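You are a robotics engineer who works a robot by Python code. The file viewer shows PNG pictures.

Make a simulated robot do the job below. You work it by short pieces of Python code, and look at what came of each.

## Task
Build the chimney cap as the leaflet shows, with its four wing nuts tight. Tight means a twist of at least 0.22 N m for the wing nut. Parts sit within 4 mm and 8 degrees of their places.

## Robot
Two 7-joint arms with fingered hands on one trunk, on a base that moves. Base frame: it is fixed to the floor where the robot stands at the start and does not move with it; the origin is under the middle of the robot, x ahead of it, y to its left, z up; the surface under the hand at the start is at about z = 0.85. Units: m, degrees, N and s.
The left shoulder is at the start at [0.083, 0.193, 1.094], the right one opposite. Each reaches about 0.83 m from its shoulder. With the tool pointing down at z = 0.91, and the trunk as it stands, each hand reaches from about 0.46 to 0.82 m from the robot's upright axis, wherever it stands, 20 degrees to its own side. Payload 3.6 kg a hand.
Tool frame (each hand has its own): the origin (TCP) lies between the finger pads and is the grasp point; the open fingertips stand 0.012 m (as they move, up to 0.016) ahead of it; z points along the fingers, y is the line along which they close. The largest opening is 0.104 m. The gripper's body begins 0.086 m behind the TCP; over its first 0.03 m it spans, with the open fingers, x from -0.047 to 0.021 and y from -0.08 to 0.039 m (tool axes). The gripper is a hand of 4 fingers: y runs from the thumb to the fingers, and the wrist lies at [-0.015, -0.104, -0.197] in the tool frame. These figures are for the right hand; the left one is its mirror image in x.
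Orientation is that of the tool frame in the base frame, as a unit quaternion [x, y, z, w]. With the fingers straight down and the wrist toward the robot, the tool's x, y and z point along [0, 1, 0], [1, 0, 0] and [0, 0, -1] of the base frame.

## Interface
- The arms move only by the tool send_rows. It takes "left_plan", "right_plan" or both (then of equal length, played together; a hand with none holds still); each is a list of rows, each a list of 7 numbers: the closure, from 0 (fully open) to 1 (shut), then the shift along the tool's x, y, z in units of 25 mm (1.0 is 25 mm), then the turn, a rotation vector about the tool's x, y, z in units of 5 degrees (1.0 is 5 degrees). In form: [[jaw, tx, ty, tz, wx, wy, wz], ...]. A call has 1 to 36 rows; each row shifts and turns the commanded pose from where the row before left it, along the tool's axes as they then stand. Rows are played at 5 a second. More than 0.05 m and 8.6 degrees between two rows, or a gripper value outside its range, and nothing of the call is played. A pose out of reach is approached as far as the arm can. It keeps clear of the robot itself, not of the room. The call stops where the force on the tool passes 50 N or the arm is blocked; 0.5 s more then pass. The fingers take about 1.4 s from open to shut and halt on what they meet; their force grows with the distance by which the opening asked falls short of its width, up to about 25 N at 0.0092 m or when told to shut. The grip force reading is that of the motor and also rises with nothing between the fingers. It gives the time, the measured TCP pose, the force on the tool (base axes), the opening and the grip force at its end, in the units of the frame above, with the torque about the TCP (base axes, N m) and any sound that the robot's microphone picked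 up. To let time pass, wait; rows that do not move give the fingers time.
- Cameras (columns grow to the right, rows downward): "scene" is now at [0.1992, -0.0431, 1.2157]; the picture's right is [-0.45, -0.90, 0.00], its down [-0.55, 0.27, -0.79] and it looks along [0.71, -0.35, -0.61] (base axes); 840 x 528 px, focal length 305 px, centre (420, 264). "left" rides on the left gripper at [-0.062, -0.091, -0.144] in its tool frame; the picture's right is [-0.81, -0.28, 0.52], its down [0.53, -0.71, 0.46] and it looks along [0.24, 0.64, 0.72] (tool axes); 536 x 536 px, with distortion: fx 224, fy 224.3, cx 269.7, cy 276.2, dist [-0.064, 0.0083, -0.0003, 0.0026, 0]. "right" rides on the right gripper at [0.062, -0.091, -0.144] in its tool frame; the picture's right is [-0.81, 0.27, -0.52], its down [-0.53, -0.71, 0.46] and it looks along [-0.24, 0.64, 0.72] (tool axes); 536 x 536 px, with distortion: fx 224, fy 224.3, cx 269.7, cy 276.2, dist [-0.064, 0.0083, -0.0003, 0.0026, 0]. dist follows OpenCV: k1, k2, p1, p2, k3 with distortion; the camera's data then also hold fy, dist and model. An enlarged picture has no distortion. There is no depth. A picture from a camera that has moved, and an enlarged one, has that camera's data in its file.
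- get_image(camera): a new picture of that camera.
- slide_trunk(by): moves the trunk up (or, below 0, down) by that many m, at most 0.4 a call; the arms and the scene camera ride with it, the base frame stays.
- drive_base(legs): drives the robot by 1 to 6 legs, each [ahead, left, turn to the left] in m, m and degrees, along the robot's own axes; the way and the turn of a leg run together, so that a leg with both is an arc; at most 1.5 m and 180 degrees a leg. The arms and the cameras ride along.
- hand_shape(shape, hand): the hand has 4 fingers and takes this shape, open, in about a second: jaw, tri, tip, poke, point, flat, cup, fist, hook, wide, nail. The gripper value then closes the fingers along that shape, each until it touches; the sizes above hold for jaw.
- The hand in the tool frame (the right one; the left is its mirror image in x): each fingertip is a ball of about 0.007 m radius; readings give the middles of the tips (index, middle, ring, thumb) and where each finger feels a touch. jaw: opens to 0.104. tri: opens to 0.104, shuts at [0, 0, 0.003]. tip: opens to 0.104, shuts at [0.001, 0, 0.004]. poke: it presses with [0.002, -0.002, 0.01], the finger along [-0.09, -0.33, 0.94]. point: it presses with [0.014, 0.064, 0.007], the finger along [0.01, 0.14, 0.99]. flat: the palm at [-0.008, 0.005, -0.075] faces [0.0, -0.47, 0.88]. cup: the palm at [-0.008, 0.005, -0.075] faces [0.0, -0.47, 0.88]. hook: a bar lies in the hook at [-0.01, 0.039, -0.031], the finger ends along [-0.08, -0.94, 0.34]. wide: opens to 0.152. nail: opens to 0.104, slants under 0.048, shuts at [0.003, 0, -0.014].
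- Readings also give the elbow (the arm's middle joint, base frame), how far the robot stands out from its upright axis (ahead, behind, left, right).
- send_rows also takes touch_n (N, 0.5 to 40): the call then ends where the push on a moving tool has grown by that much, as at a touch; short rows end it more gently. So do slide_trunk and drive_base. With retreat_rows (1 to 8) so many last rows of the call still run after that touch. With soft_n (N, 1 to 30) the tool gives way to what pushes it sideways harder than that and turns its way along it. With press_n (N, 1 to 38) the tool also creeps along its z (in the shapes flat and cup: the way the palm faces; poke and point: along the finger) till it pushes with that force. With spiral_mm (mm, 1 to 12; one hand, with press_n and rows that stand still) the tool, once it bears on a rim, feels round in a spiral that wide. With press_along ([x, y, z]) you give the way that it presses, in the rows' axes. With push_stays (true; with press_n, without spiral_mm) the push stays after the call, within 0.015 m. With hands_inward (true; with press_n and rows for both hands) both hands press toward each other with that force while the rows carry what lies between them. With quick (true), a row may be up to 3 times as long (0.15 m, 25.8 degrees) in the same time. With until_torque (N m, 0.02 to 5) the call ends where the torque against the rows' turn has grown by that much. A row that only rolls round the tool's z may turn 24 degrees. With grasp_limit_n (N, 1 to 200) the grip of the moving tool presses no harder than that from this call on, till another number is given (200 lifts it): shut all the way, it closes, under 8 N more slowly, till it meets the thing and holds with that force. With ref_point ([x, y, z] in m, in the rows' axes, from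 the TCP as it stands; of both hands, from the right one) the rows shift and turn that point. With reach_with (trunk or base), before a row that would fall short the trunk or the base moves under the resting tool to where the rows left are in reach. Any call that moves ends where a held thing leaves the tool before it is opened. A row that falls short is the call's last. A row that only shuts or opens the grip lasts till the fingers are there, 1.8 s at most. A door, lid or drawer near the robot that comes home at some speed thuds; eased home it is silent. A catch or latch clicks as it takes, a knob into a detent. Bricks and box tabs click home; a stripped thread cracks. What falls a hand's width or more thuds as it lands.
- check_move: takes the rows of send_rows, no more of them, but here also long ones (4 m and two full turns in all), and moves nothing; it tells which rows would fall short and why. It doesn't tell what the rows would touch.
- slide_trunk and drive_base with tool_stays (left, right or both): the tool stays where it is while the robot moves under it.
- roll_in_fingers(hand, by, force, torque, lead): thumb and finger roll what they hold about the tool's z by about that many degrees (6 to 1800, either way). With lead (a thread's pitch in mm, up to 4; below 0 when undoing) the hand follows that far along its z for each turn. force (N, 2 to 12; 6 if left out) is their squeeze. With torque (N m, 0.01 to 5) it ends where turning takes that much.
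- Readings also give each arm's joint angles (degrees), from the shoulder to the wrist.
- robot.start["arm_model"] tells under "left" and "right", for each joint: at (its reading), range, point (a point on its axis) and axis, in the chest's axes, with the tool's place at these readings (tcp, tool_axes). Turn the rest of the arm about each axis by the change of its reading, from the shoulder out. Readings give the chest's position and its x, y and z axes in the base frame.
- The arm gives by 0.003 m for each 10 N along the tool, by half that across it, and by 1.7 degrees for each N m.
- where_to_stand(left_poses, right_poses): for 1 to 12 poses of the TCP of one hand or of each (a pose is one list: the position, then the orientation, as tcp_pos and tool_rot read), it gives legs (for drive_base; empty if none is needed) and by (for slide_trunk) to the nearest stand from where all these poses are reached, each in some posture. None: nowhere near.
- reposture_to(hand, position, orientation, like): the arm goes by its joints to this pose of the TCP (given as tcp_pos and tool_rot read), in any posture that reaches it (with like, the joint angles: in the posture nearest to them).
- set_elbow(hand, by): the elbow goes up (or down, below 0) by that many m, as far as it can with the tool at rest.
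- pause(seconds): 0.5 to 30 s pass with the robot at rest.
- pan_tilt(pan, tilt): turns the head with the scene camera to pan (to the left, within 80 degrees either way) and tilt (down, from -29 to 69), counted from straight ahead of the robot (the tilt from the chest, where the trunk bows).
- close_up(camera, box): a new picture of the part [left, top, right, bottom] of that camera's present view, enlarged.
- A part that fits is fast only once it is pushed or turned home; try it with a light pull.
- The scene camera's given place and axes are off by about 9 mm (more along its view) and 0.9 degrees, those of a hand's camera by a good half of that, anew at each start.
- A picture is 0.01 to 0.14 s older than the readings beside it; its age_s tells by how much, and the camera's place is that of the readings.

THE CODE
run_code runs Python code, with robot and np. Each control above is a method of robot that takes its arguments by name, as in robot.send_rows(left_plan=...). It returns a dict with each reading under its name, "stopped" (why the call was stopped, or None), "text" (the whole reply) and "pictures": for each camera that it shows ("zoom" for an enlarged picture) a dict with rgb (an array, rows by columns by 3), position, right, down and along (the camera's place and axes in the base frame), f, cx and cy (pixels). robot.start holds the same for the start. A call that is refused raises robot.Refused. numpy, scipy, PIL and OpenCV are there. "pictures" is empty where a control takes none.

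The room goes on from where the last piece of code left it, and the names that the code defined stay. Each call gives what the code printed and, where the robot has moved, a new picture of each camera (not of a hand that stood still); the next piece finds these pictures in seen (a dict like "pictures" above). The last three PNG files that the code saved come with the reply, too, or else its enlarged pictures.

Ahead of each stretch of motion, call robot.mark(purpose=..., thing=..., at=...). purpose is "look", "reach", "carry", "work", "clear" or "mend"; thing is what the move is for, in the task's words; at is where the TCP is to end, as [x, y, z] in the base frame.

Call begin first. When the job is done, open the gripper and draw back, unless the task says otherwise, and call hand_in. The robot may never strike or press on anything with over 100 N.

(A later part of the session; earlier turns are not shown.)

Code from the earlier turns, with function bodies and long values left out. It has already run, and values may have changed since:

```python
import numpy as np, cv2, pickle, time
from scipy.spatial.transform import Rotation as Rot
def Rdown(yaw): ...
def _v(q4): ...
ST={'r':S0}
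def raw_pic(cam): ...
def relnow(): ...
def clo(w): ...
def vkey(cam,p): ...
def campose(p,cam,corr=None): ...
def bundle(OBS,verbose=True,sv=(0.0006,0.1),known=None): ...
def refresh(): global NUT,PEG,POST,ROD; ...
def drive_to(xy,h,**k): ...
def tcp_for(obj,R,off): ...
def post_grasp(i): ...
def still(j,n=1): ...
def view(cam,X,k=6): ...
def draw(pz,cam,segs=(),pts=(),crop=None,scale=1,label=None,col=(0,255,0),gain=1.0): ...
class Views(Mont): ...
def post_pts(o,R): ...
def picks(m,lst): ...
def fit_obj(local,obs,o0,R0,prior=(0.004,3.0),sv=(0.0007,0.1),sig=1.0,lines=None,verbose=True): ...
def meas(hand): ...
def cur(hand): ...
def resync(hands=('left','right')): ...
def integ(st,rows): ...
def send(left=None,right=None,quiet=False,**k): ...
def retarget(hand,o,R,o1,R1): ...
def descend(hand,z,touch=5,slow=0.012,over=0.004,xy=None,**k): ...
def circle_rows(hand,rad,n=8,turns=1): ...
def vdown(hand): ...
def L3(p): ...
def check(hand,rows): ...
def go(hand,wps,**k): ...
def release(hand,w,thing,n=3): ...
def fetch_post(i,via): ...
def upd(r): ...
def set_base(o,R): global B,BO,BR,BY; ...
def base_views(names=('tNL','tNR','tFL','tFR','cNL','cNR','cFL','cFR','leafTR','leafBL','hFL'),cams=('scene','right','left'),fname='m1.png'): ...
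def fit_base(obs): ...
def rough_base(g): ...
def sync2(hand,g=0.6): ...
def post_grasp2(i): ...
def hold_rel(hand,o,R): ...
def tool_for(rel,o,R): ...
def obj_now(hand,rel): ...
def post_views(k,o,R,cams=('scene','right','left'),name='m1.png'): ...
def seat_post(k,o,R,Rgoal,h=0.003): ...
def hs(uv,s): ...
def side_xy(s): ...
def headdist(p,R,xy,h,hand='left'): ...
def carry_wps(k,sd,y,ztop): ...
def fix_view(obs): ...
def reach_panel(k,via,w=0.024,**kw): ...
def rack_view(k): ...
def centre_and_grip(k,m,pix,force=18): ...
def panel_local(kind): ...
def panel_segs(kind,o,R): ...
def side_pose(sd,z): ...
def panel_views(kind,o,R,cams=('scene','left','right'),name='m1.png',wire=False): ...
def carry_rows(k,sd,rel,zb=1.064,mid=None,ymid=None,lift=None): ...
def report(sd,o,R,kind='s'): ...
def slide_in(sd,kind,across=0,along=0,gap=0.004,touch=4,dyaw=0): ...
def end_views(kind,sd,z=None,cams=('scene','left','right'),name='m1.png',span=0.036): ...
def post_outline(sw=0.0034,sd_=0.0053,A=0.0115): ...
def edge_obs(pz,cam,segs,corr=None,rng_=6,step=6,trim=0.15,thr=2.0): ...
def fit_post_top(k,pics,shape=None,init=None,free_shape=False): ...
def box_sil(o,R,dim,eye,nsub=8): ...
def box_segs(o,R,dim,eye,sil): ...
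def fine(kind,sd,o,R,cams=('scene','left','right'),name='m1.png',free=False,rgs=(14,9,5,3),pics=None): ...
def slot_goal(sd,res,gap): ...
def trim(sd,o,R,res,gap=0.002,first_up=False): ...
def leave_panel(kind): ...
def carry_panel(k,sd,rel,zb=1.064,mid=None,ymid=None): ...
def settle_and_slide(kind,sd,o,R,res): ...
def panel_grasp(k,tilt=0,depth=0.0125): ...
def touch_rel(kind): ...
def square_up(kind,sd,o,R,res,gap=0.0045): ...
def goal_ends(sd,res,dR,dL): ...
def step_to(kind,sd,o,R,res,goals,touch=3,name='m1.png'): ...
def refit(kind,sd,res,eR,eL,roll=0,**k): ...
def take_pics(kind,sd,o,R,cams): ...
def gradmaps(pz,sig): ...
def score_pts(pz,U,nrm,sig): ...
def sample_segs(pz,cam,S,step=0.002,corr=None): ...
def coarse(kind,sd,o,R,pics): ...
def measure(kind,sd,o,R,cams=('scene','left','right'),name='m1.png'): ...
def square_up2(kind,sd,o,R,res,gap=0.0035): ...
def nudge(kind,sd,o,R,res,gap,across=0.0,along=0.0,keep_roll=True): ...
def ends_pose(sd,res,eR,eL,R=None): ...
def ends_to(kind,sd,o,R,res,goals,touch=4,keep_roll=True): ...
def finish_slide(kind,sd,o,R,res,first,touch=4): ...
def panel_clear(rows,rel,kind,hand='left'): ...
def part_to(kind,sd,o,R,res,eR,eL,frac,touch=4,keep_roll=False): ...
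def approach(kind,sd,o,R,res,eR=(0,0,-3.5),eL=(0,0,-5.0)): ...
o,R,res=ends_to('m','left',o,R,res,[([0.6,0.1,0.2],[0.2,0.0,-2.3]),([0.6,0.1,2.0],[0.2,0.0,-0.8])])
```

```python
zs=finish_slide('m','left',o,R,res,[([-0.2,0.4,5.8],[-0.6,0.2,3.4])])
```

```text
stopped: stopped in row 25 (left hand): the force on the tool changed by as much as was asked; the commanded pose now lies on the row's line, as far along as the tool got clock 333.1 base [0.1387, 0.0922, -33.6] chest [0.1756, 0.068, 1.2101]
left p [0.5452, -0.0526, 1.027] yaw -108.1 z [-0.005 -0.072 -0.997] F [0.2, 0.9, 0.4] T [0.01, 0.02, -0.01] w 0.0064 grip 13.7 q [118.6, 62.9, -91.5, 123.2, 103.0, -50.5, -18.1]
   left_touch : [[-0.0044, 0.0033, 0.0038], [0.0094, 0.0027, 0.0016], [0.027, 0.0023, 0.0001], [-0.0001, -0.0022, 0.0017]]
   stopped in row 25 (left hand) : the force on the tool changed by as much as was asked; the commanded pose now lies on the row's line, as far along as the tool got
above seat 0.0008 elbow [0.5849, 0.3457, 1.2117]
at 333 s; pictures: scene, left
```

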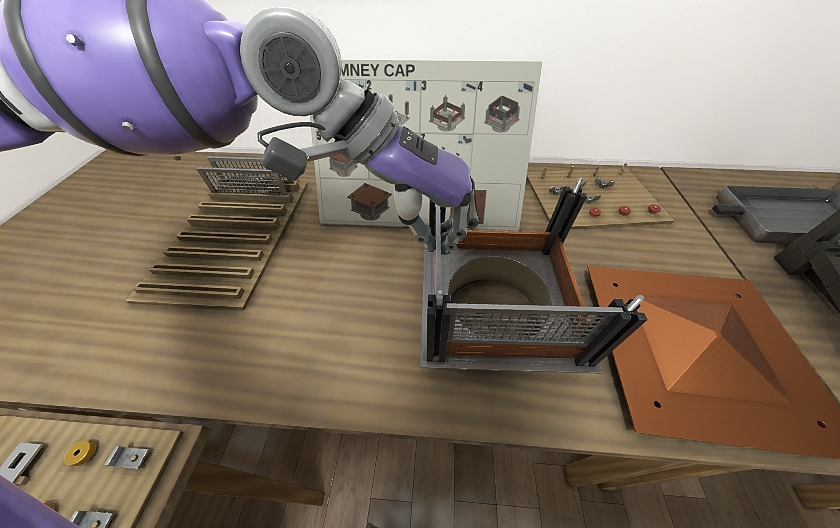

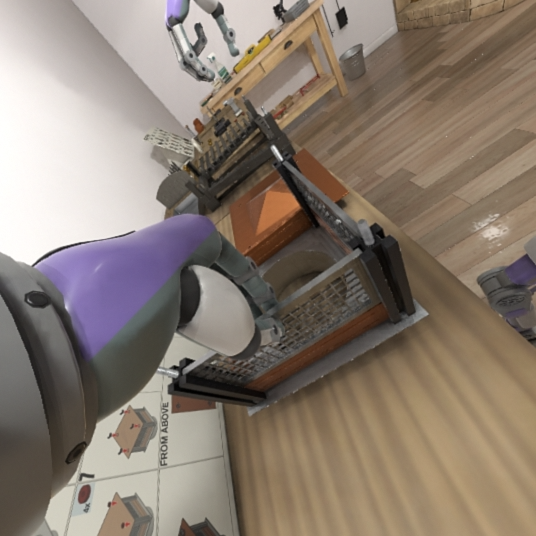

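```python
p,Rt=cur('left'); robot.mark(purpose='clear',thing='mesh panel',at=L3(np.r_[p[:2],1.09]))
send(left=still(clo(0.022)),quiet=True); print('touch after opening',ST['r'].get('left_touch'))
via=[(np.r_[p[:2]+[0.001,0.003],1.095],Rt),((0.69,0.13,1.10),Rdown(-66))]
g,Rg=reach_panel('m3',via,w=0.019,tilt=2,depth=0.013)
m=rack_view('m3')
```

```text
touch after opening None
stopped: None clock 340.4 base [0.1387, 0.0922, -33.6] chest [0.1769, 0.0659, 1.2065]
left p [0.9367, 0.2653, 0.9274] yaw -19.4 z [ 0.03  -0.008 -1.   ] F [0.2, -0.6, 0.1] T [0.0, -0.02, 0.02] w 0.0185 grip 0.1 q [104.8, 71.6, -90.1, 58.1, 92.0, -40.7, 0.9]
aim [0.9372 0.2669 0.9301] [[-0.0062, 0.0175, 0.0039], [0.0107, 0.016, 0.0043], [0.0278, 0.017, 0.0002], [0.0001, -0.0181, 0.0026]]
at 340 s; pictures: scene, left, m1.png
```

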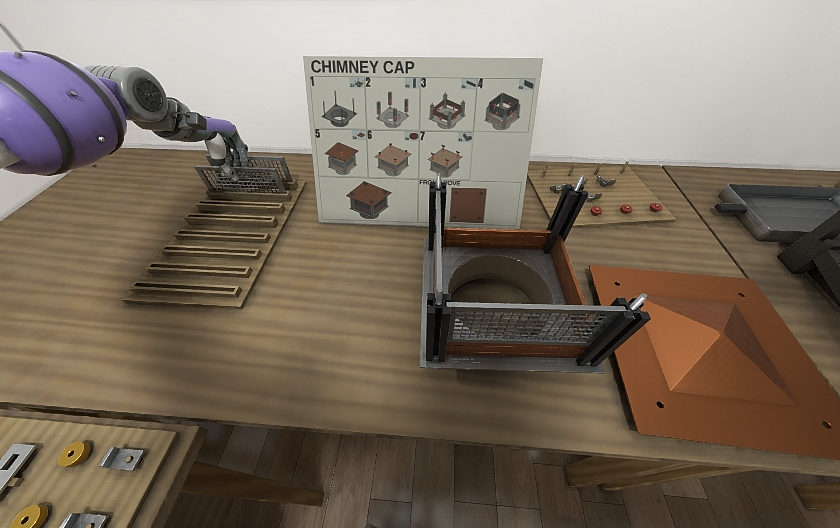

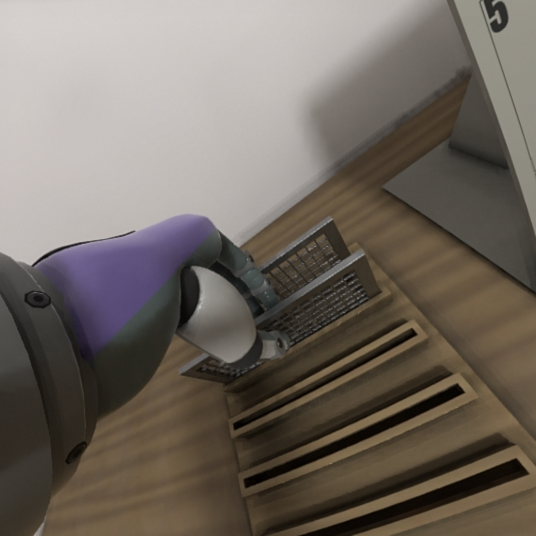

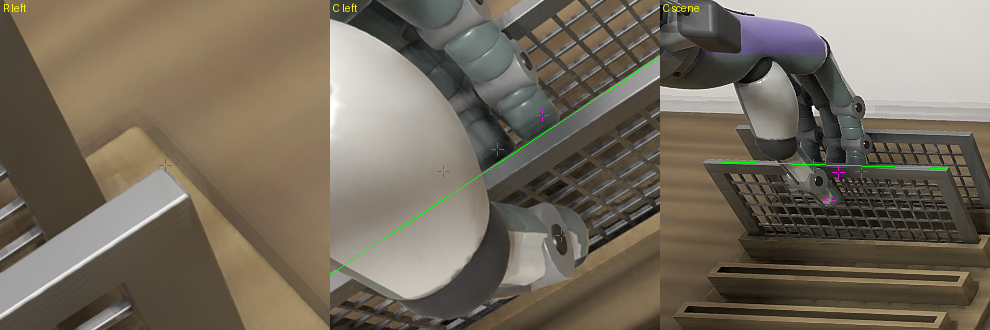

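```python
r=send(left=still(0.86)+still(0.91)+still(1.0,2),grasp_limit_n=14); print(r['left_fingertips'])
assert r['left_finger_force']>8 and r['left_touch'] is not None
Rr=Rot.from_euler('xz',[3,-4.5],degrees=True).as_matrix()
rel=(np.array([0.003,0.0,0.002])+Rr@np.array([0,0,0.066]),Rr)
rows,t=carry_rows('m3','right',rel,1.067,(0.66,0.135,1.16),-90)
print(len(rows),t,robot.check_move(left_plan=rows[:36])['text'][:100]); cl=panel_clear(rows,rel,'m'); print(cl)
assert cl[0].min()>=9 and cl[1].min()>30
r=carry_panel('m3','right',rel,zb=1.067,mid=(0.66,0.135,1.16),ymid=-90)
o,R=obj_now('left',rel)
o,R,res=measure('m','right',o,R)
```

```text
stopped: None clock 342.1 base [0.1387, 0.0922, -33.6] chest [0.1769, 0.0659, 1.2065]
left p [0.9365, 0.2656, 0.927] yaw -19.4 z [ 0.027 -0.008 -1.   ] F [-0.3, 0.7, 0.6] T [-0.02, -0.04, 0.0] w 0.0047 grip 13.7 q [104.8, 71.6, -90.2, 58.1, 92.0, -40.7, 0.9]
   left_mean force : [0.18, -0.1, 0.25]
   left_touch : [[-0.006, 0.0023, 0.0042], [0.0107, 0.0016, 0.0033], None, [0.0, -0.004, 0.0033]]
[[-0.0062, 0.0066, 0.0036], [0.0112, 0.0079, 0.0039], [0.0282, 0.0098, 0.0002], [-0.0001, -0.0097, 0.0019]]
30 [ 0.4952 -0.2389  1.135 ] every row is in reach
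left fingertips at the last pose, as now bent (base frame): [[0.486, -0.241, 1
[[381 381 381 380 365 337 308 282 260 242 228 220 217 213 187 157 124  90  62  35  32  64  84  52  27  14  12  12  12  12]
 [ 87  87  87  88  85  90 110 136 155 166 165 164 170 180 192 201 206 208 211 215 218 222 226 230 231 231 232 232 232 232]]
stopped: None clock 348.6 base [0.1387, 0.0922, -33.6] chest [0.1791, 0.0667, 1.2045]
left p [0.4935, -0.2365, 1.1357] yaw -110.4 z [-0.02  -0.053 -0.998] F [-0.3, -0.5, -0.7] T [0.02, 0.02, 0.02] w 0.0041 grip 14.1 q [130.4, 25.0, -85.4, 94.8, 108.2, -59.5, -5.9]
   left_mean force : [-0.06, 0.25, -0.87]
   left_touch : [[-0.0054, 0.002, 0.0028], [0.0099, 0.0021, 0.0019], [0.0267, 0.002, -0.0009], [0.0013, -0.0049, 0.0025]]
[[-0.0065, 0.0058, 0.0042], [0.0097, 0.0075, 0.0014], [0.027, 0.0079, -0.0011], [0.0001, -0.0095, 0.0013]] [0.5951, 0.1501, 1.2734]
ends vs slots (along, across, depth mm): R [ -0.5  -7.6 -34.7] L [ -0.4   4.6 -33.4] roll 1.2 posts [array([-0.5, -0.3, -0.3]), array([-1.1, -0.2,  4.1])] dim 
   in hand [ 4.3 -2.7 65.3] [ 2.  -0.4 -0.6]
at 349 s; pictures: scene, left, m1.png
```

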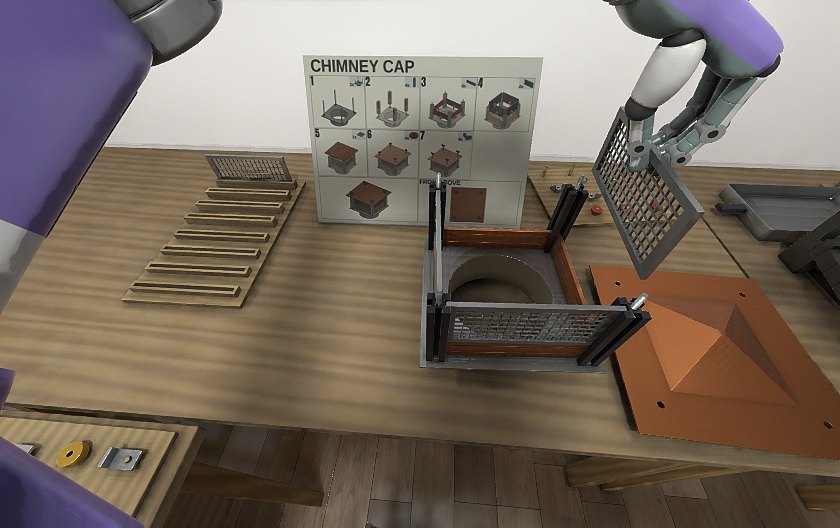

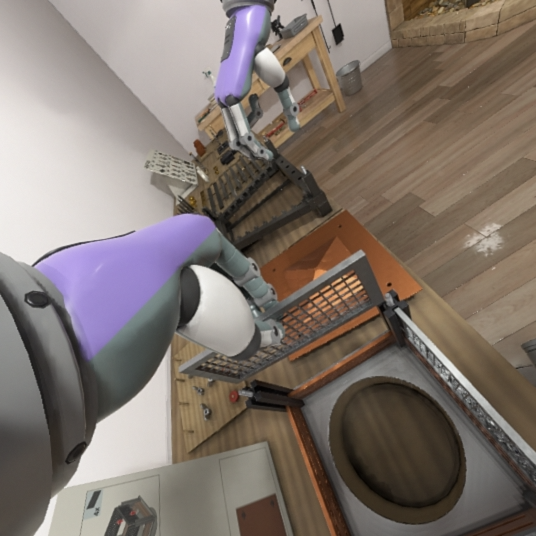

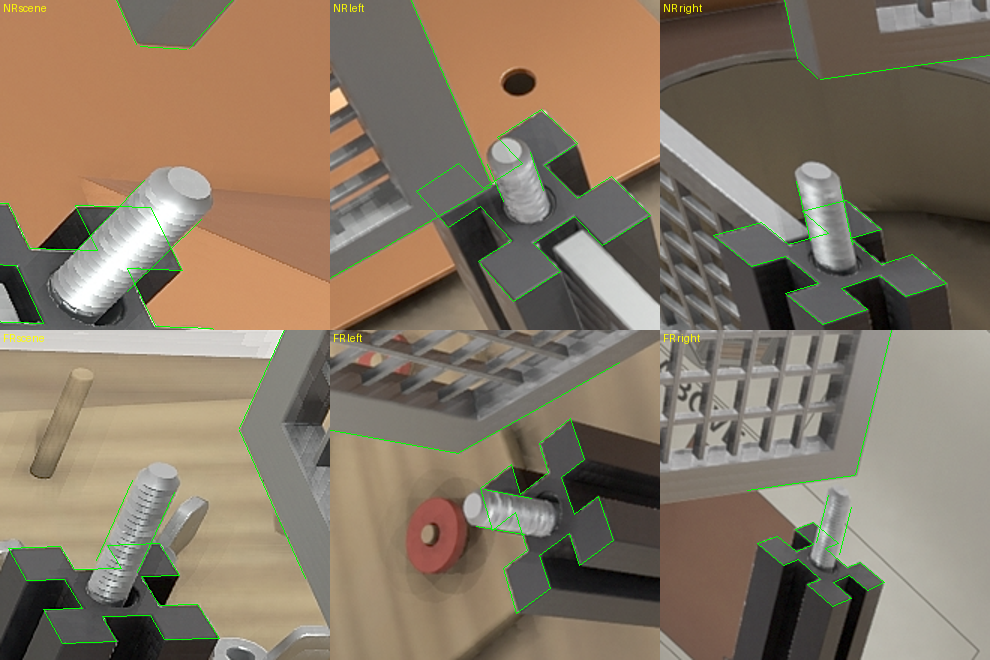

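```python
o,R,res=approach('m','right',o,R,res,eR=(0.3,0,-3.5),eL=(0.3,0,-4.5))
```

```text
stopped: None clock 350.7 base [0.1387, 0.0922, -33.6] chest [0.1778, 0.0667, 1.2038]
left p [0.4948, -0.2382, 1.1059] yaw -106.6 z [ 0.003 -0.035 -0.999] F [0.0, -0.2, -0.9] T [0.0, -0.02, -0.03] w 0.0036 grip 13.8 q [130.0, 25.0, -89.2, 98.0, 102.4, -56.0, 0.9]
   left_mean force : [0.02, -0.18, -1.04]
   left_touch : [[-0.0063, 0.0014, 0.0039], [0.0102, 0.0015, 0.0022], [0.0274, 0.003, -0.0003], [0.0, -0.0036, 0.0033]]
[[-0.0065, 0.0058, 0.0042], [0.0097, 0.0075, 0.0014], [0.027, 0.0079, -0.0011], [0.0001, -0.0095, 0.0013]]
ends vs slots (along, across, depth mm): R [ 2.  -0.7 -1.3] L [ 2.6 -1.7 -4.6] roll -0.3 posts [array([-0.5, -0.3, -0.2]), array([-1.1, -0.1,  3.6])] dim 
   in hand [ 4.3 -1.9 66.7] [ 2.2  0.4 -1.1]
at 351 s; pictures: scene, left, m1.png
```

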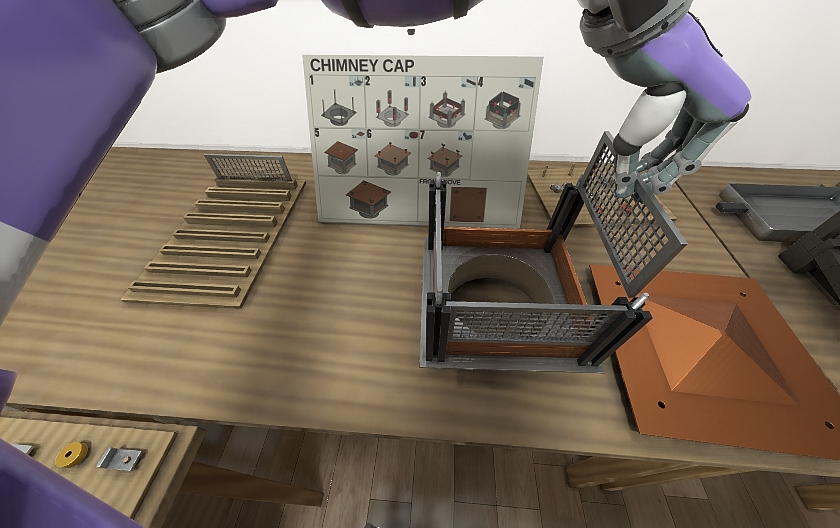

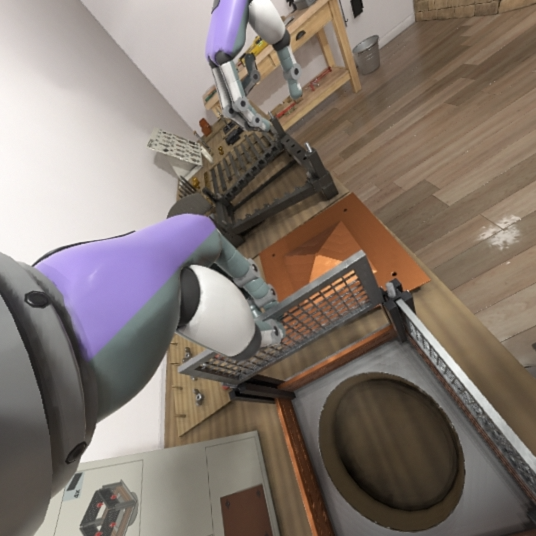

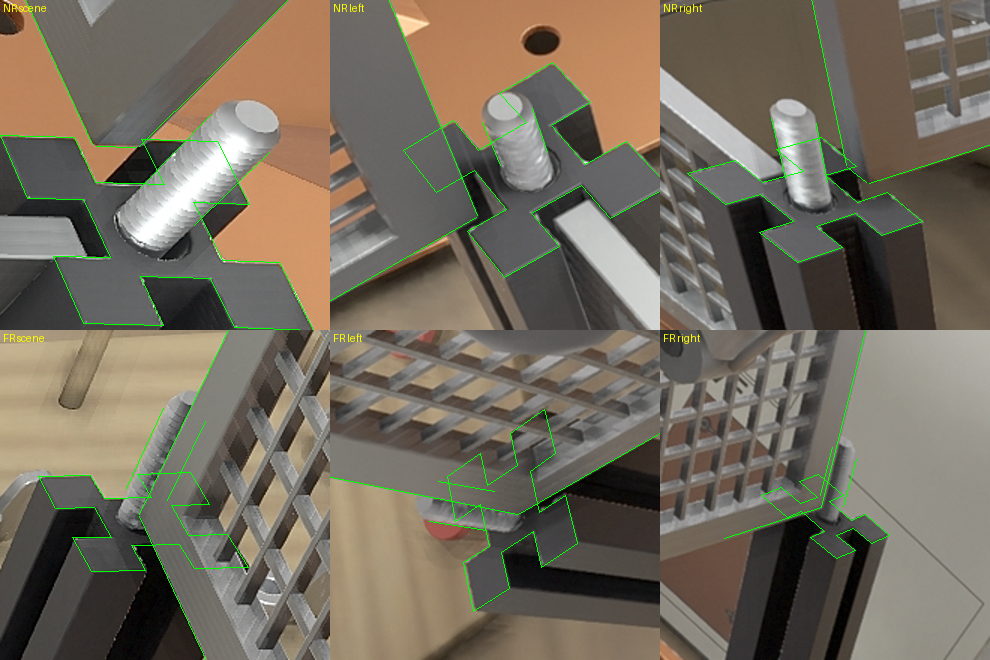

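```python
robot.mark(purpose='work',thing='mesh panel',at=L3(cur('left')[0]-[0,0,0.083]))
o,R,res=ends_to('m','right',o,R,res,[([0.2,0.0,-1.0],[0.6,-0.2,-4.0]),([0.0,0.0,2.0],[0.4,-0.2,-1.8])])
```

```text
stopped: None clock 352.0 base [0.1387, 0.0922, -33.6] chest [0.1788, 0.0675, 1.206]
left p [0.4897, -0.2401, 1.1011] yaw -106.6 z [ 0.009 -0.036 -0.999] F [-0.6, -0.2, -1.3] T [0.02, 0.02, -0.02] w 0.0036 grip 13.8 q [130.3, 24.6, -90.7, 98.6, 101.8, -54.6, 1.7]
   left_touch : [[-0.0056, 0.0017, 0.0033], [0.0103, 0.0017, 0.0027], [0.0274, 0.0024, -0.0009], [0.0003, -0.0046, 0.0029]]
ends vs slots (along, across, depth mm): R [-1.   1.   2.5] L [-0.4  0.9 -1. ] roll -0.8 posts [array([-0.5, -0.3, -0.3]), array([-1.1, -0. ,  3.3])] dim 
   in hand [ 5.3 -3.  65.6] [ 2.6  0.1 -0.8]
at 352 s; pictures: scene, left, m1.png
```

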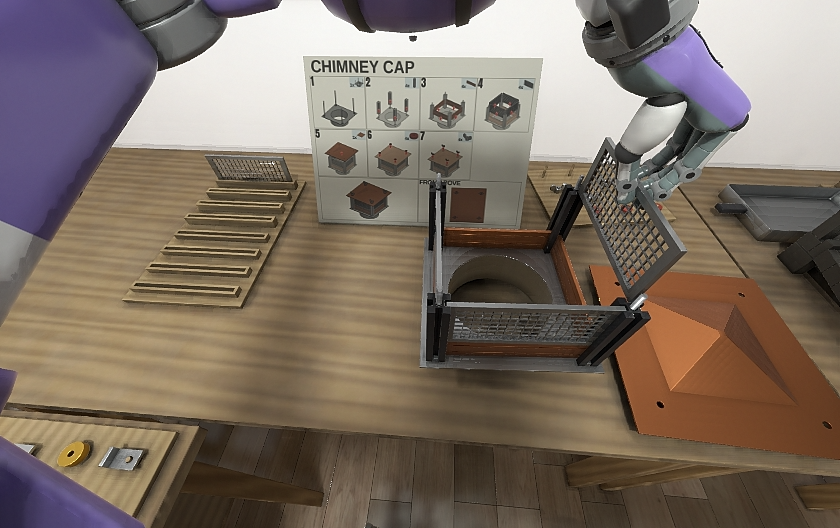

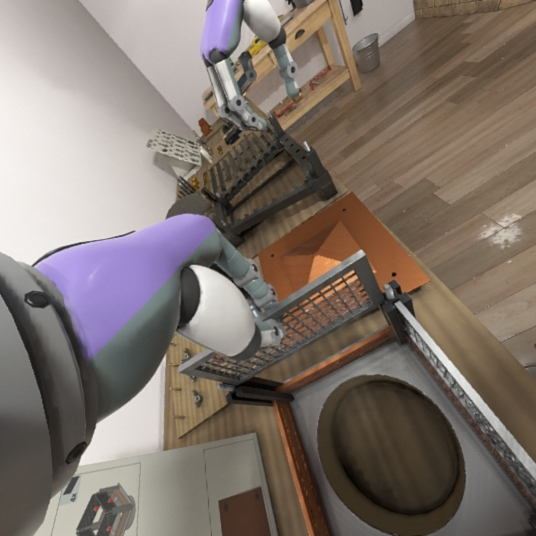

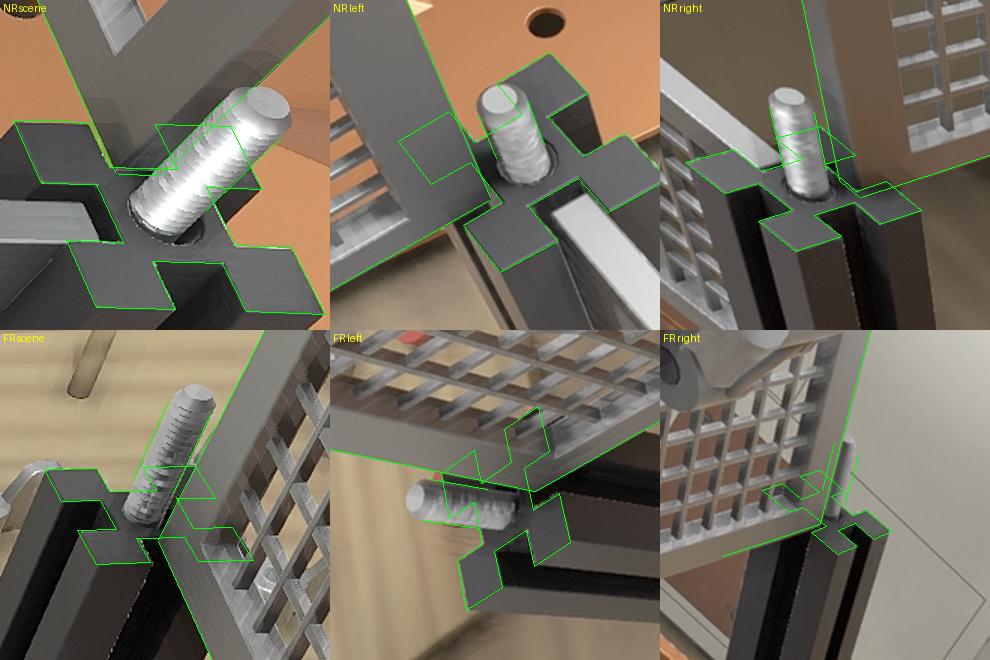

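```python
zs=finish_slide('m','right',o,R,res,[([-0.5,0.2,2.6],[0.1,0.1,-1.0]),([-0.5,0.2,6.3],[0.1,0.1,3.0])])
```

```text
stopped: stopped in row 26 (left hand): the force on the tool changed by as much as was asked; the commanded pose now lies on the row's line, as far along as the tool got clock 357.9 base [0.1387, 0.0922, -33.6] chest [0.1787, 0.0675, 1.206]
left p [0.4944, -0.2386, 1.0222] yaw -106.6 z [-0.012 -0.041 -0.999] F [-0.5, 0.0, -0.1] T [0.0, -0.02, 0.01] w 0.0035 grip 14.5 q [122.3, 26.0, -95.0, 101.1, 93.7, -47.5, 2.6]
   left_touch : [[-0.0061, 0.0026, 0.0044], [0.0101, 0.0024, 0.0016], [0.0271, 0.0025, -0.0008], [0.0005, -0.004, 0.0038]]
   stopped in row 26 (left hand) : the force on the tool changed by as much as was asked; the commanded pose now lies on the row's line, as far along as the tool got
above seat -0.0005 elbow [0.6048, 0.1493, 1.228]
at 358 s; pictures: scene, left
```

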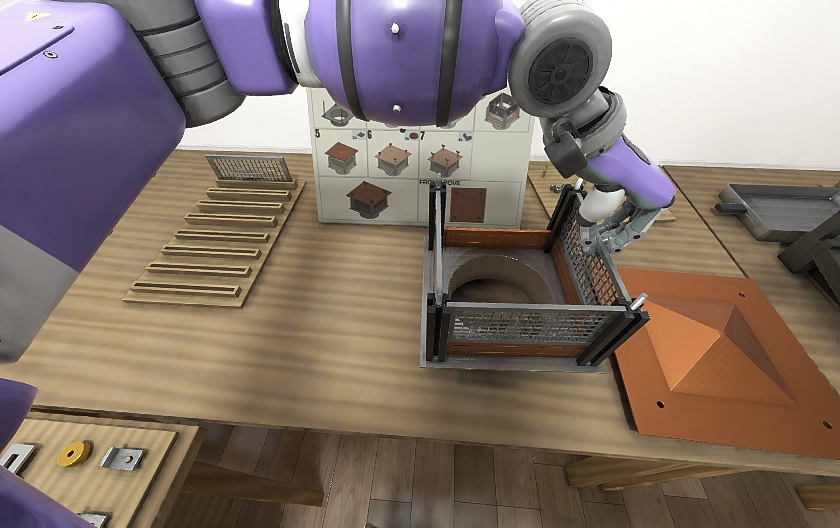

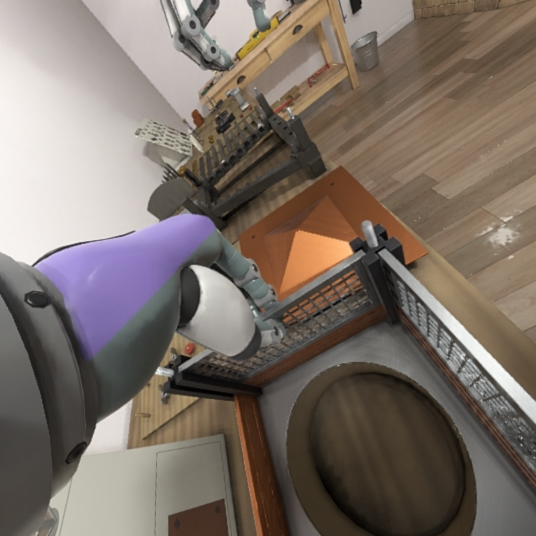

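```python
p,Rt=cur('left'); robot.mark(purpose='clear',thing='mesh panel',at=L3(np.r_[p[:2],1.10]))
send(left=still(clo(0.022)),quiet=True); print('touch after opening',ST['r'].get('left_touch'))
via=[(np.r_[p[:2]+[0.001,0.003],1.105],Rt),((0.69,0.10,1.11),Rdown(-72))]
g,Rg=reach_panel('m4',via,w=0.019,tilt=2,depth=0.015)
m=rack_view('m4')
```

```text
touch after opening None
stopped: None clock 366.3 base [0.1387, 0.0922, -33.6] chest [0.1793, 0.0669, 1.2024]
left p [0.9778, 0.2533, 0.9265] yaw -19.5 z [ 0.031 -0.01  -0.999] F [0.7, 0.4, -0.1] T [0.01, 0.01, -0.03] w 0.0175 grip 0.0 q [109.0, 58.6, -96.7, 35.1, 107.4, -41.8, -14.6]
aim [0.978  0.2539 0.9281] [[-0.0057, 0.0162, 0.0044], [0.0108, 0.0173, 0.0034], [0.0277, 0.0174, 0.0001], [0.0003, -0.0176, 0.0039]]
at 366 s; pictures: scene, left, m1.png
```

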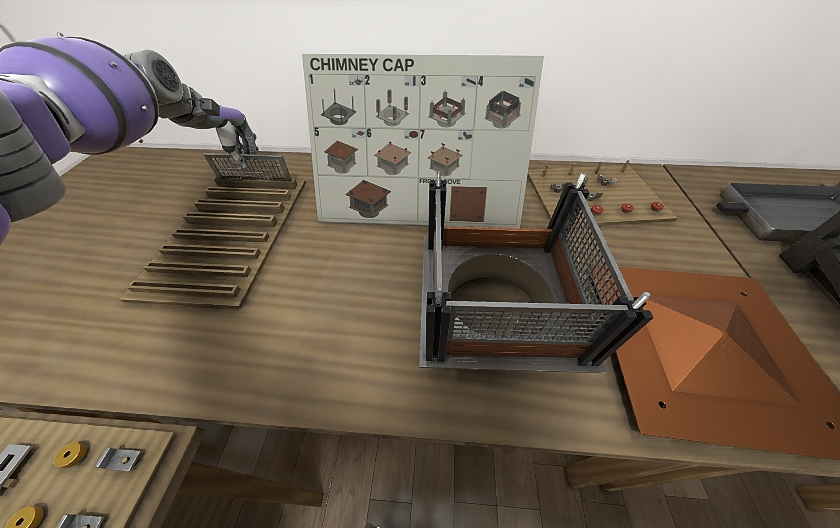

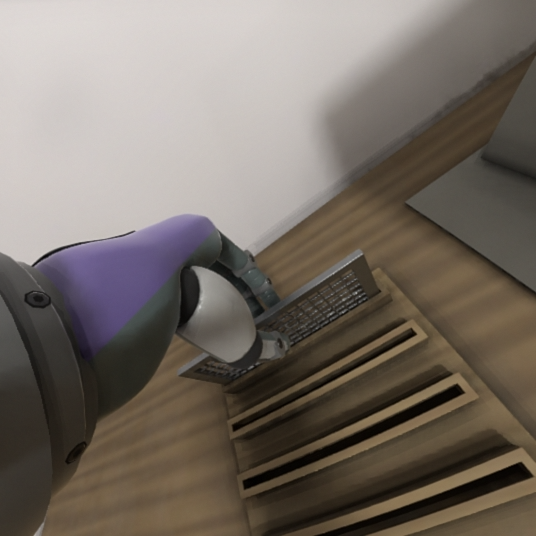

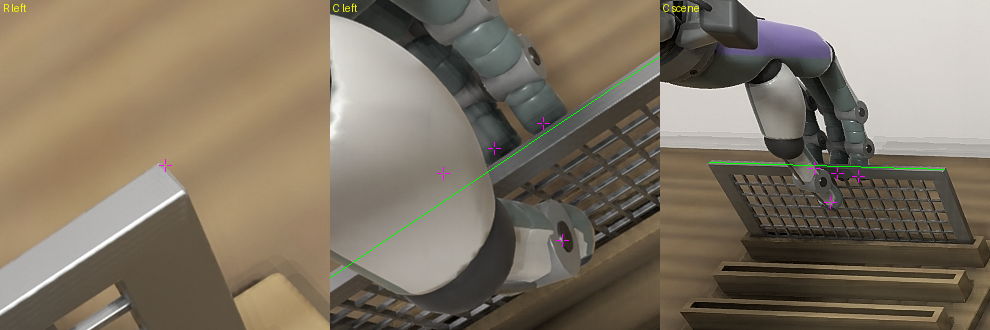

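```python
r=send(left=still(0.86)+still(0.91)+still(1.0,2),grasp_limit_n=14); print(r['left_fingertips'])
assert r['left_finger_force']>8 and r['left_touch'] is not None
Rr=Rot.from_euler('xz',[2.5,-2.5],degrees=True).as_matrix()
rel=(np.array([0.003,-0.001,0.002])+Rr@np.array([0,0,0.064]),Rr)
rows,t=carry_rows('m4','back',rel,1.067,(0.70,0.14,1.15),-33,lift=0.07)
print(len(rows),t,robot.check_move(left_plan=rows[:36])['text'][:200]); cl=panel_clear(rows,rel,'m'); print(cl)
assert cl[0].min()>=9 and cl[1].min()>30
robot.mark(purpose='carry',thing='mesh panel',at=L3(t-[0,0,0.111]))
assert check('left',rows)
r=send(left=rows); assert not r['stopped']
o,R=obj_now('left',rel)
o,R,res=measure('m','back',o,R)
```

```text
stopped: None clock 368.0 base [0.1387, 0.0922, -33.6] chest [0.1794, 0.0668, 1.2024]
left p [0.9778, 0.2534, 0.9265] yaw -19.5 z [ 0.03  -0.008 -1.   ] F [-0.6, -1.2, 0.2] T [-0.01, -0.01, -0.03] w 0.0024 grip 13.7 q [109.0, 58.6, -96.6, 35.2, 107.4, -41.8, -14.7]
   left_mean force : [0.11, -0.03, 0.21]
   left_touch : [[-0.0059, 0.0021, 0.0039], [0.0112, 0.0021, 0.0031], [0.027, 0.0009, -0.0002], [0.0, -0.0036, 0.0025]]
[[-0.0065, 0.0071, 0.0036], [0.0106, 0.0068, 0.0035], [0.0271, 0.007, 0.0004], [0.0005, -0.0085, 0.0026]]
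26 [ 0.6152 -0.1773  1.133 ] every row is in reach
left fingertips at the last pose, as now bent (base frame): [[0.619, -0.186, 1.128], [0.625, -0.17, 1.128], [0.63, -0.155, 1.132], [0.606, -0.176, 1.128]]
[[401 401 400 388 358 325 293 262 233 205 180 154 126  95  59  31  26  24  24  23  17  12  12  12  12  12]
 [ 91  89  88  79  61  59  79 109 139 168 192 209 217 221 224 225 226 228 229 227 224 222 222 222 222 222]]
stopped: None clock 373.4 base [0.1387, 0.0922, -33.6] chest [0.1764, 0.0669, 1.2093]
left p [0.6134, -0.1795, 1.1299] yaw -18.4 z [ 0.042 -0.014 -0.999] F [0.2, -0.3, -0.7] T [0.01, -0.02, 0.0] w 0.0007 grip 14.2 q [136.5, 24.6, -93.5, 101.7, 70.4, -92.4, 90.7]
   left_mean force : [0.24, -0.2, -1.03]
   left_touch : [[-0.0051, 0.0026, 0.0037], [0.01, 0.0023, 0.0032], [0.0275, -0.0002, -0.0001], [0.0011, -0.0031, 0.0029]]
ends vs slots (along, across, depth mm): R [  0.1   4.6 -27.6] L [ -0.9  -5.6 -28.6] roll -0.6 posts [array([-0.6, -0.2,  4. ]), array([ 0.4,  0.3, -0.2])] dim 
   in hand [ 5.3 -3.6 65.4] [ 3.2  0.4 -5.6]
at 373 s; pictures: scene, left, m1.png
```

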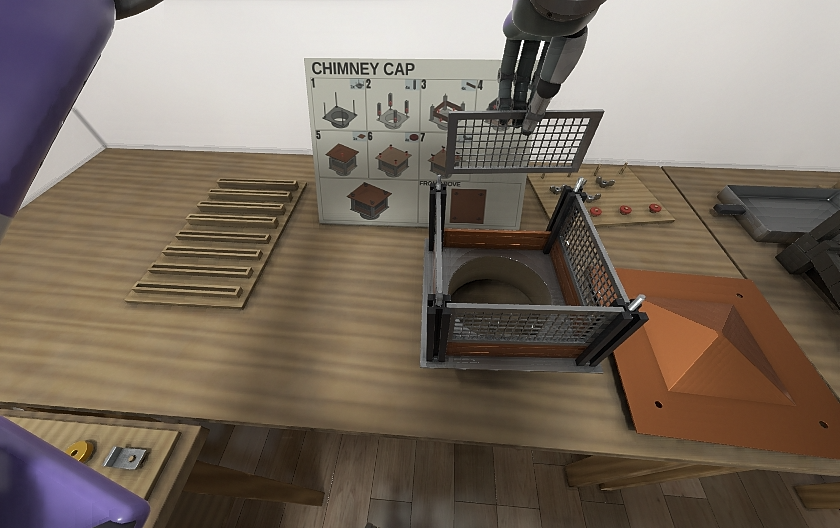

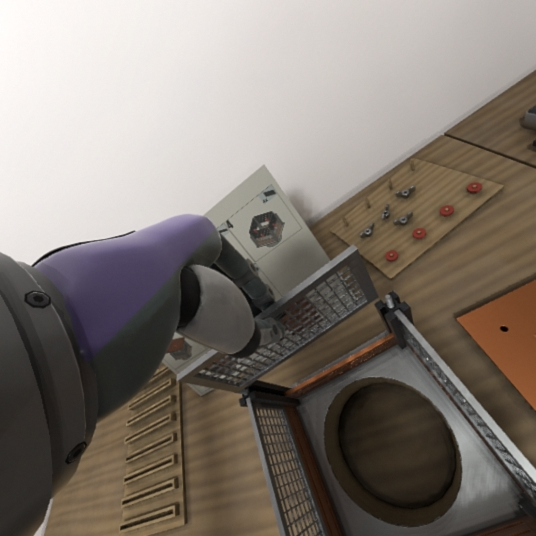

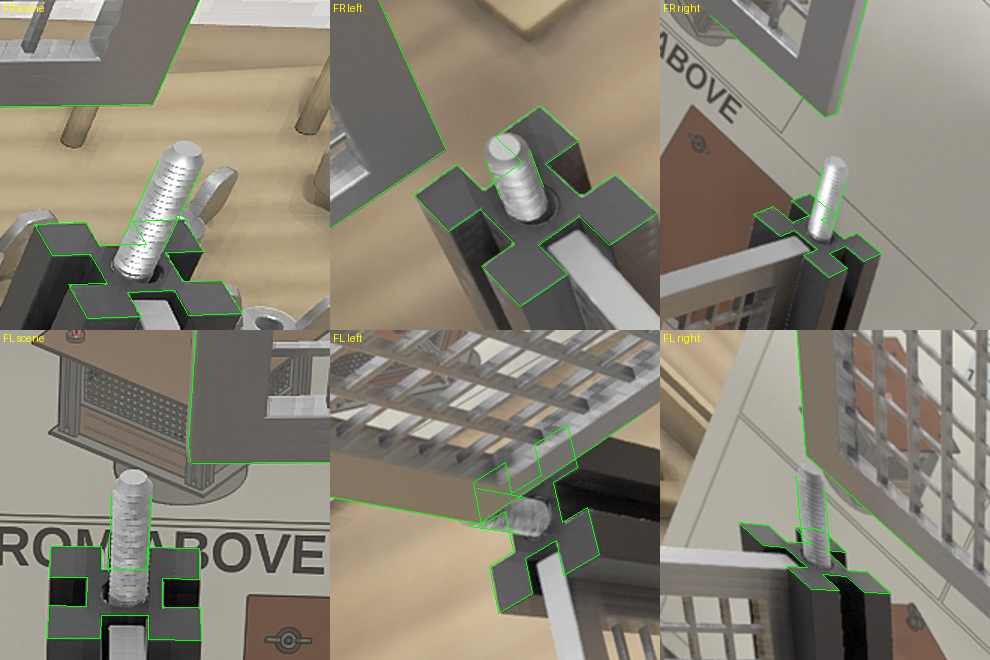

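```python
o,R,res=approach('m','back',o,R,res,eR=(0.3,0,-3.8),eL=(0,0,-4.8))
```

```text
stopped: None clock 375.3 base [0.1387, 0.0922, -33.6] chest [0.1764, 0.0669, 1.2093]
left p [0.6152, -0.1782, 1.1078] yaw -21.5 z [ 0.05  -0.02  -0.999] F [0.4, -0.1, -0.7] T [0.01, 0.03, 0.01] w 0.0007 grip 13.6 q [134.0, 26.1, -94.4, 104.4, 67.2, -89.6, 90.0]
   left_mean force : [0.13, 0.19, -1.04]
   left_touch : [[-0.0047, 0.0031, 0.0041], [0.0099, 0.0021, 0.0038], [0.027, -0.0004, 0.0], [0.0009, -0.0037, 0.0031]]
[[-0.0044, 0.0066, 0.0039], [0.0103, 0.0068, 0.0049], [0.0272, 0.0062, -0.0005], [0.0008, -0.0075, 0.003]]
ends vs slots (along, across, depth mm): R [ 1.1  1.5 -5.6] L [ 0.5  0.9 -6.4] roll -0.1 posts [array([-0.8,  0. ,  3.8]), array([ 0.1,  0.4, -0.3])] dim 
   in hand [ 4.7 -4.5 65.4] [ 3.2  0.4 -5.6]
at 375 s; pictures: scene, left, m1.png
```

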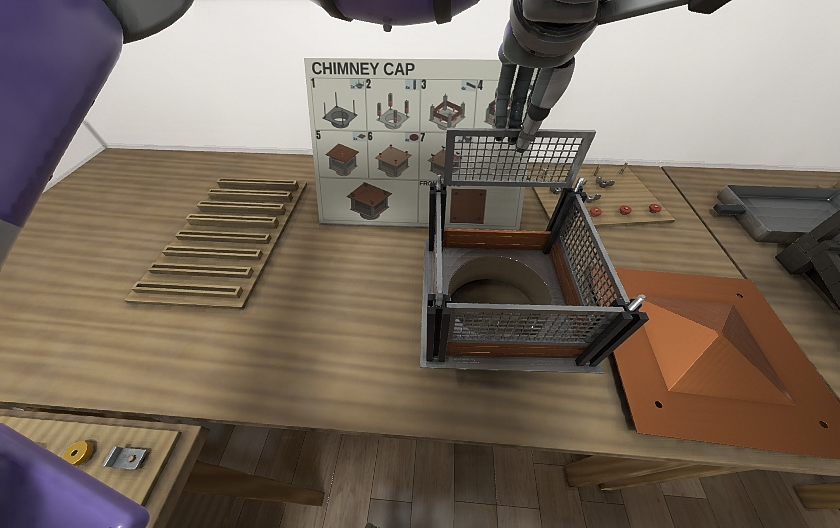

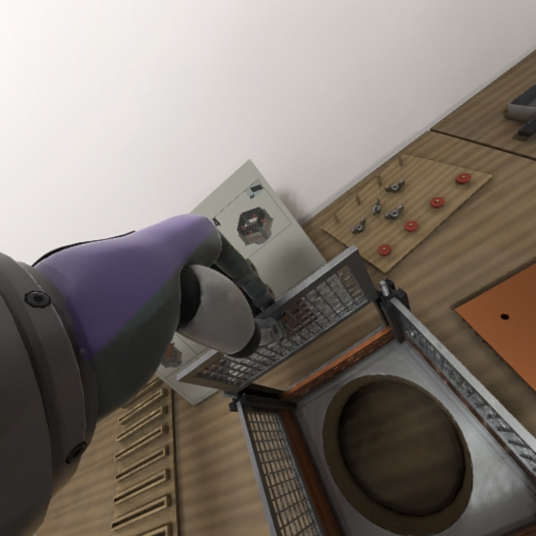

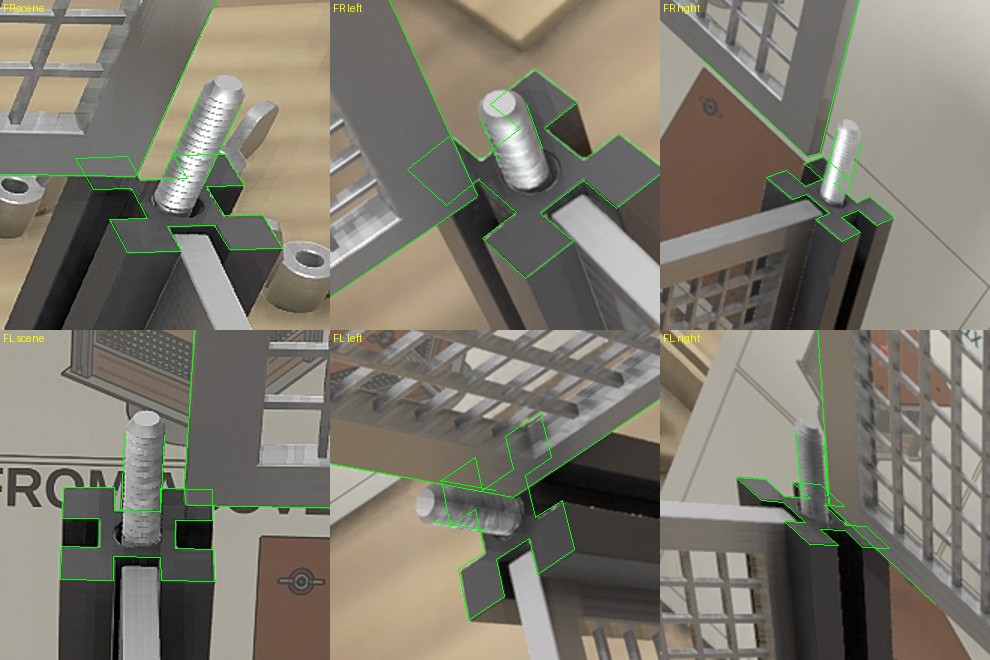

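```python
robot.mark(purpose='work',thing='mesh panel',at=L3(cur('left')[0]-[0,0,0.086]))
o,R,res=ends_to('m','back',o,R,res,[([0.4,0.2,-2.5],[-0.2,0.0,-4.5]),([0.4,0.2,0.8],[-0.2,0.0,-2.0])])
```

```text
stopped: None clock 376.8 base [0.1387, 0.0922, -33.6] chest [0.1765, 0.0669, 1.2091]
left p [0.6137, -0.179, 1.1041] yaw -21.9 z [ 0.054 -0.005 -0.999] F [0.6, -0.4, -1.5] T [0.03, 0.0, 0.02] w 0.0007 grip 13.9 q [134.7, 25.5, -95.9, 104.4, 67.6, -89.1, 90.3]
   left_touch : [[-0.0055, 0.0026, 0.0039], [0.0098, 0.0016, 0.0036], [0.0278, -0.0002, 0.0], [0.0006, -0.0031, 0.0028]]
ends vs slots (along, across, depth mm): R [ 0.5 -0.7  0.3] L [-0.2 -0.7 -2.5] roll -0.2 posts [array([-1. ,  0.1,  3.7]), array([ 0.1,  0.4, -0.3])] dim 
   in hand [ 4.2 -5.2 66.6] [ 3.3  0.2 -5.7]
at 377 s; pictures: scene, left, m1.png
```

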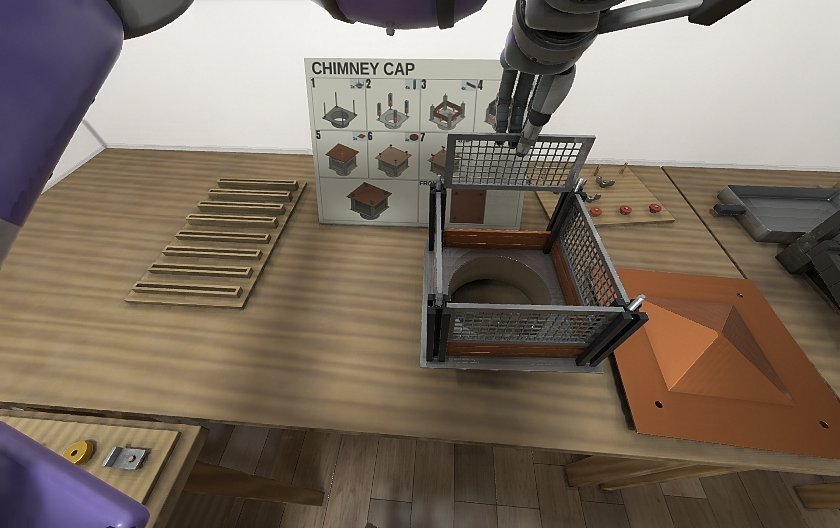

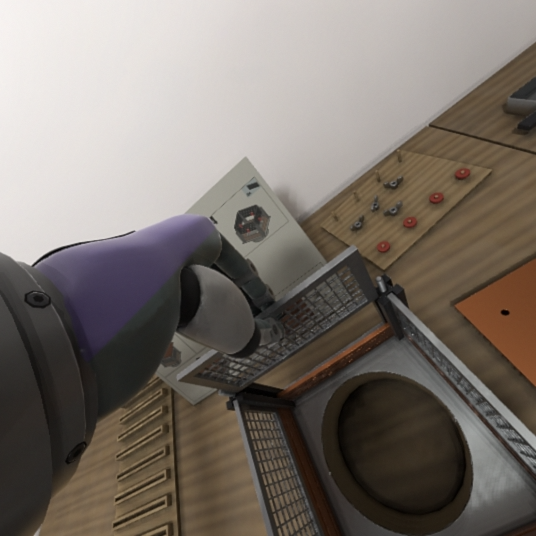

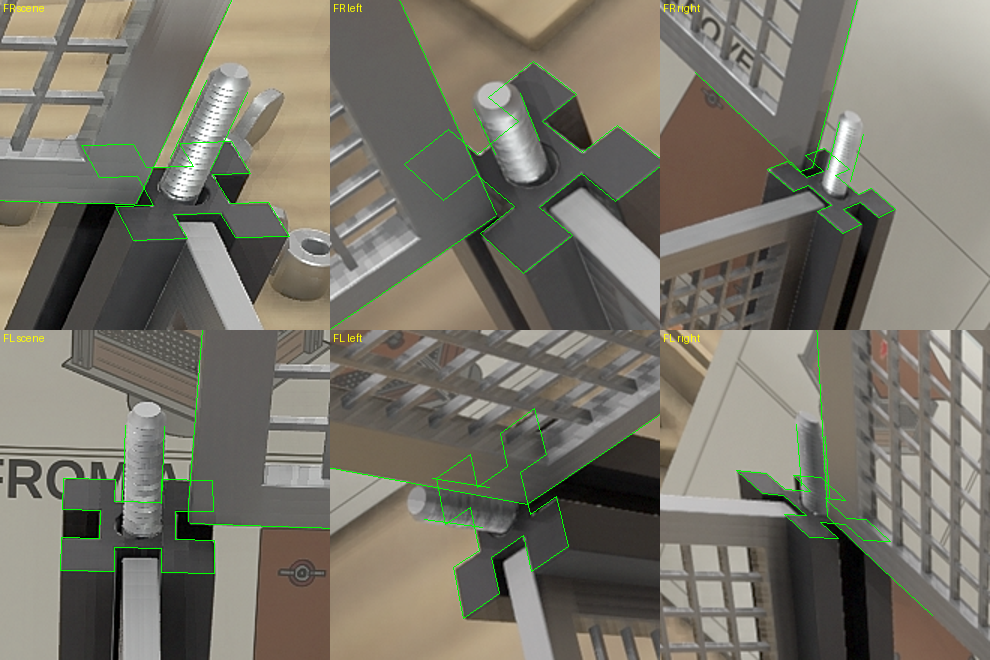

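```python
zs=finish_slide('m','back',o,R,res,[([0.5,-0.1,1.5],[-0.2,-0.1,-1.3]),([0.5,-0.1,5.8],[-0.2,-0.1,3.0])])
```

```text
stopped: stopped in row 27 (left hand): the force on the tool changed by as much as was asked; the commanded pose now lies on the row's line, as far along as the tool got clock 382.7 base [0.1387, 0.0922, -33.6] chest [0.1783, 0.0667, 1.206]
left p [0.6113, -0.1772, 1.0216] yaw -21.9 z [ 0.058 -0.021 -0.998] F [0.8, -0.5, 0.4] T [0.0, 0.0, -0.01] w 0.0016 grip 14.0 q [127.3, 26.4, -101.2, 108.5, 57.6, -84.8, 97.4]
   left_touch : [[-0.007, 0.0028, 0.0033], [0.01, 0.0019, 0.0031], [0.027, -0.0005, 0.0004], [-0.0001, -0.003, 0.0028]]
   stopped in row 27 (left hand) : the force on the tool changed by as much as was asked; the commanded pose now lies on the row's line, as far along as the tool got
above seat -0.0005 elbow [0.6036, 0.1527, 1.2524]
at 383 s; pictures: scene, left
```

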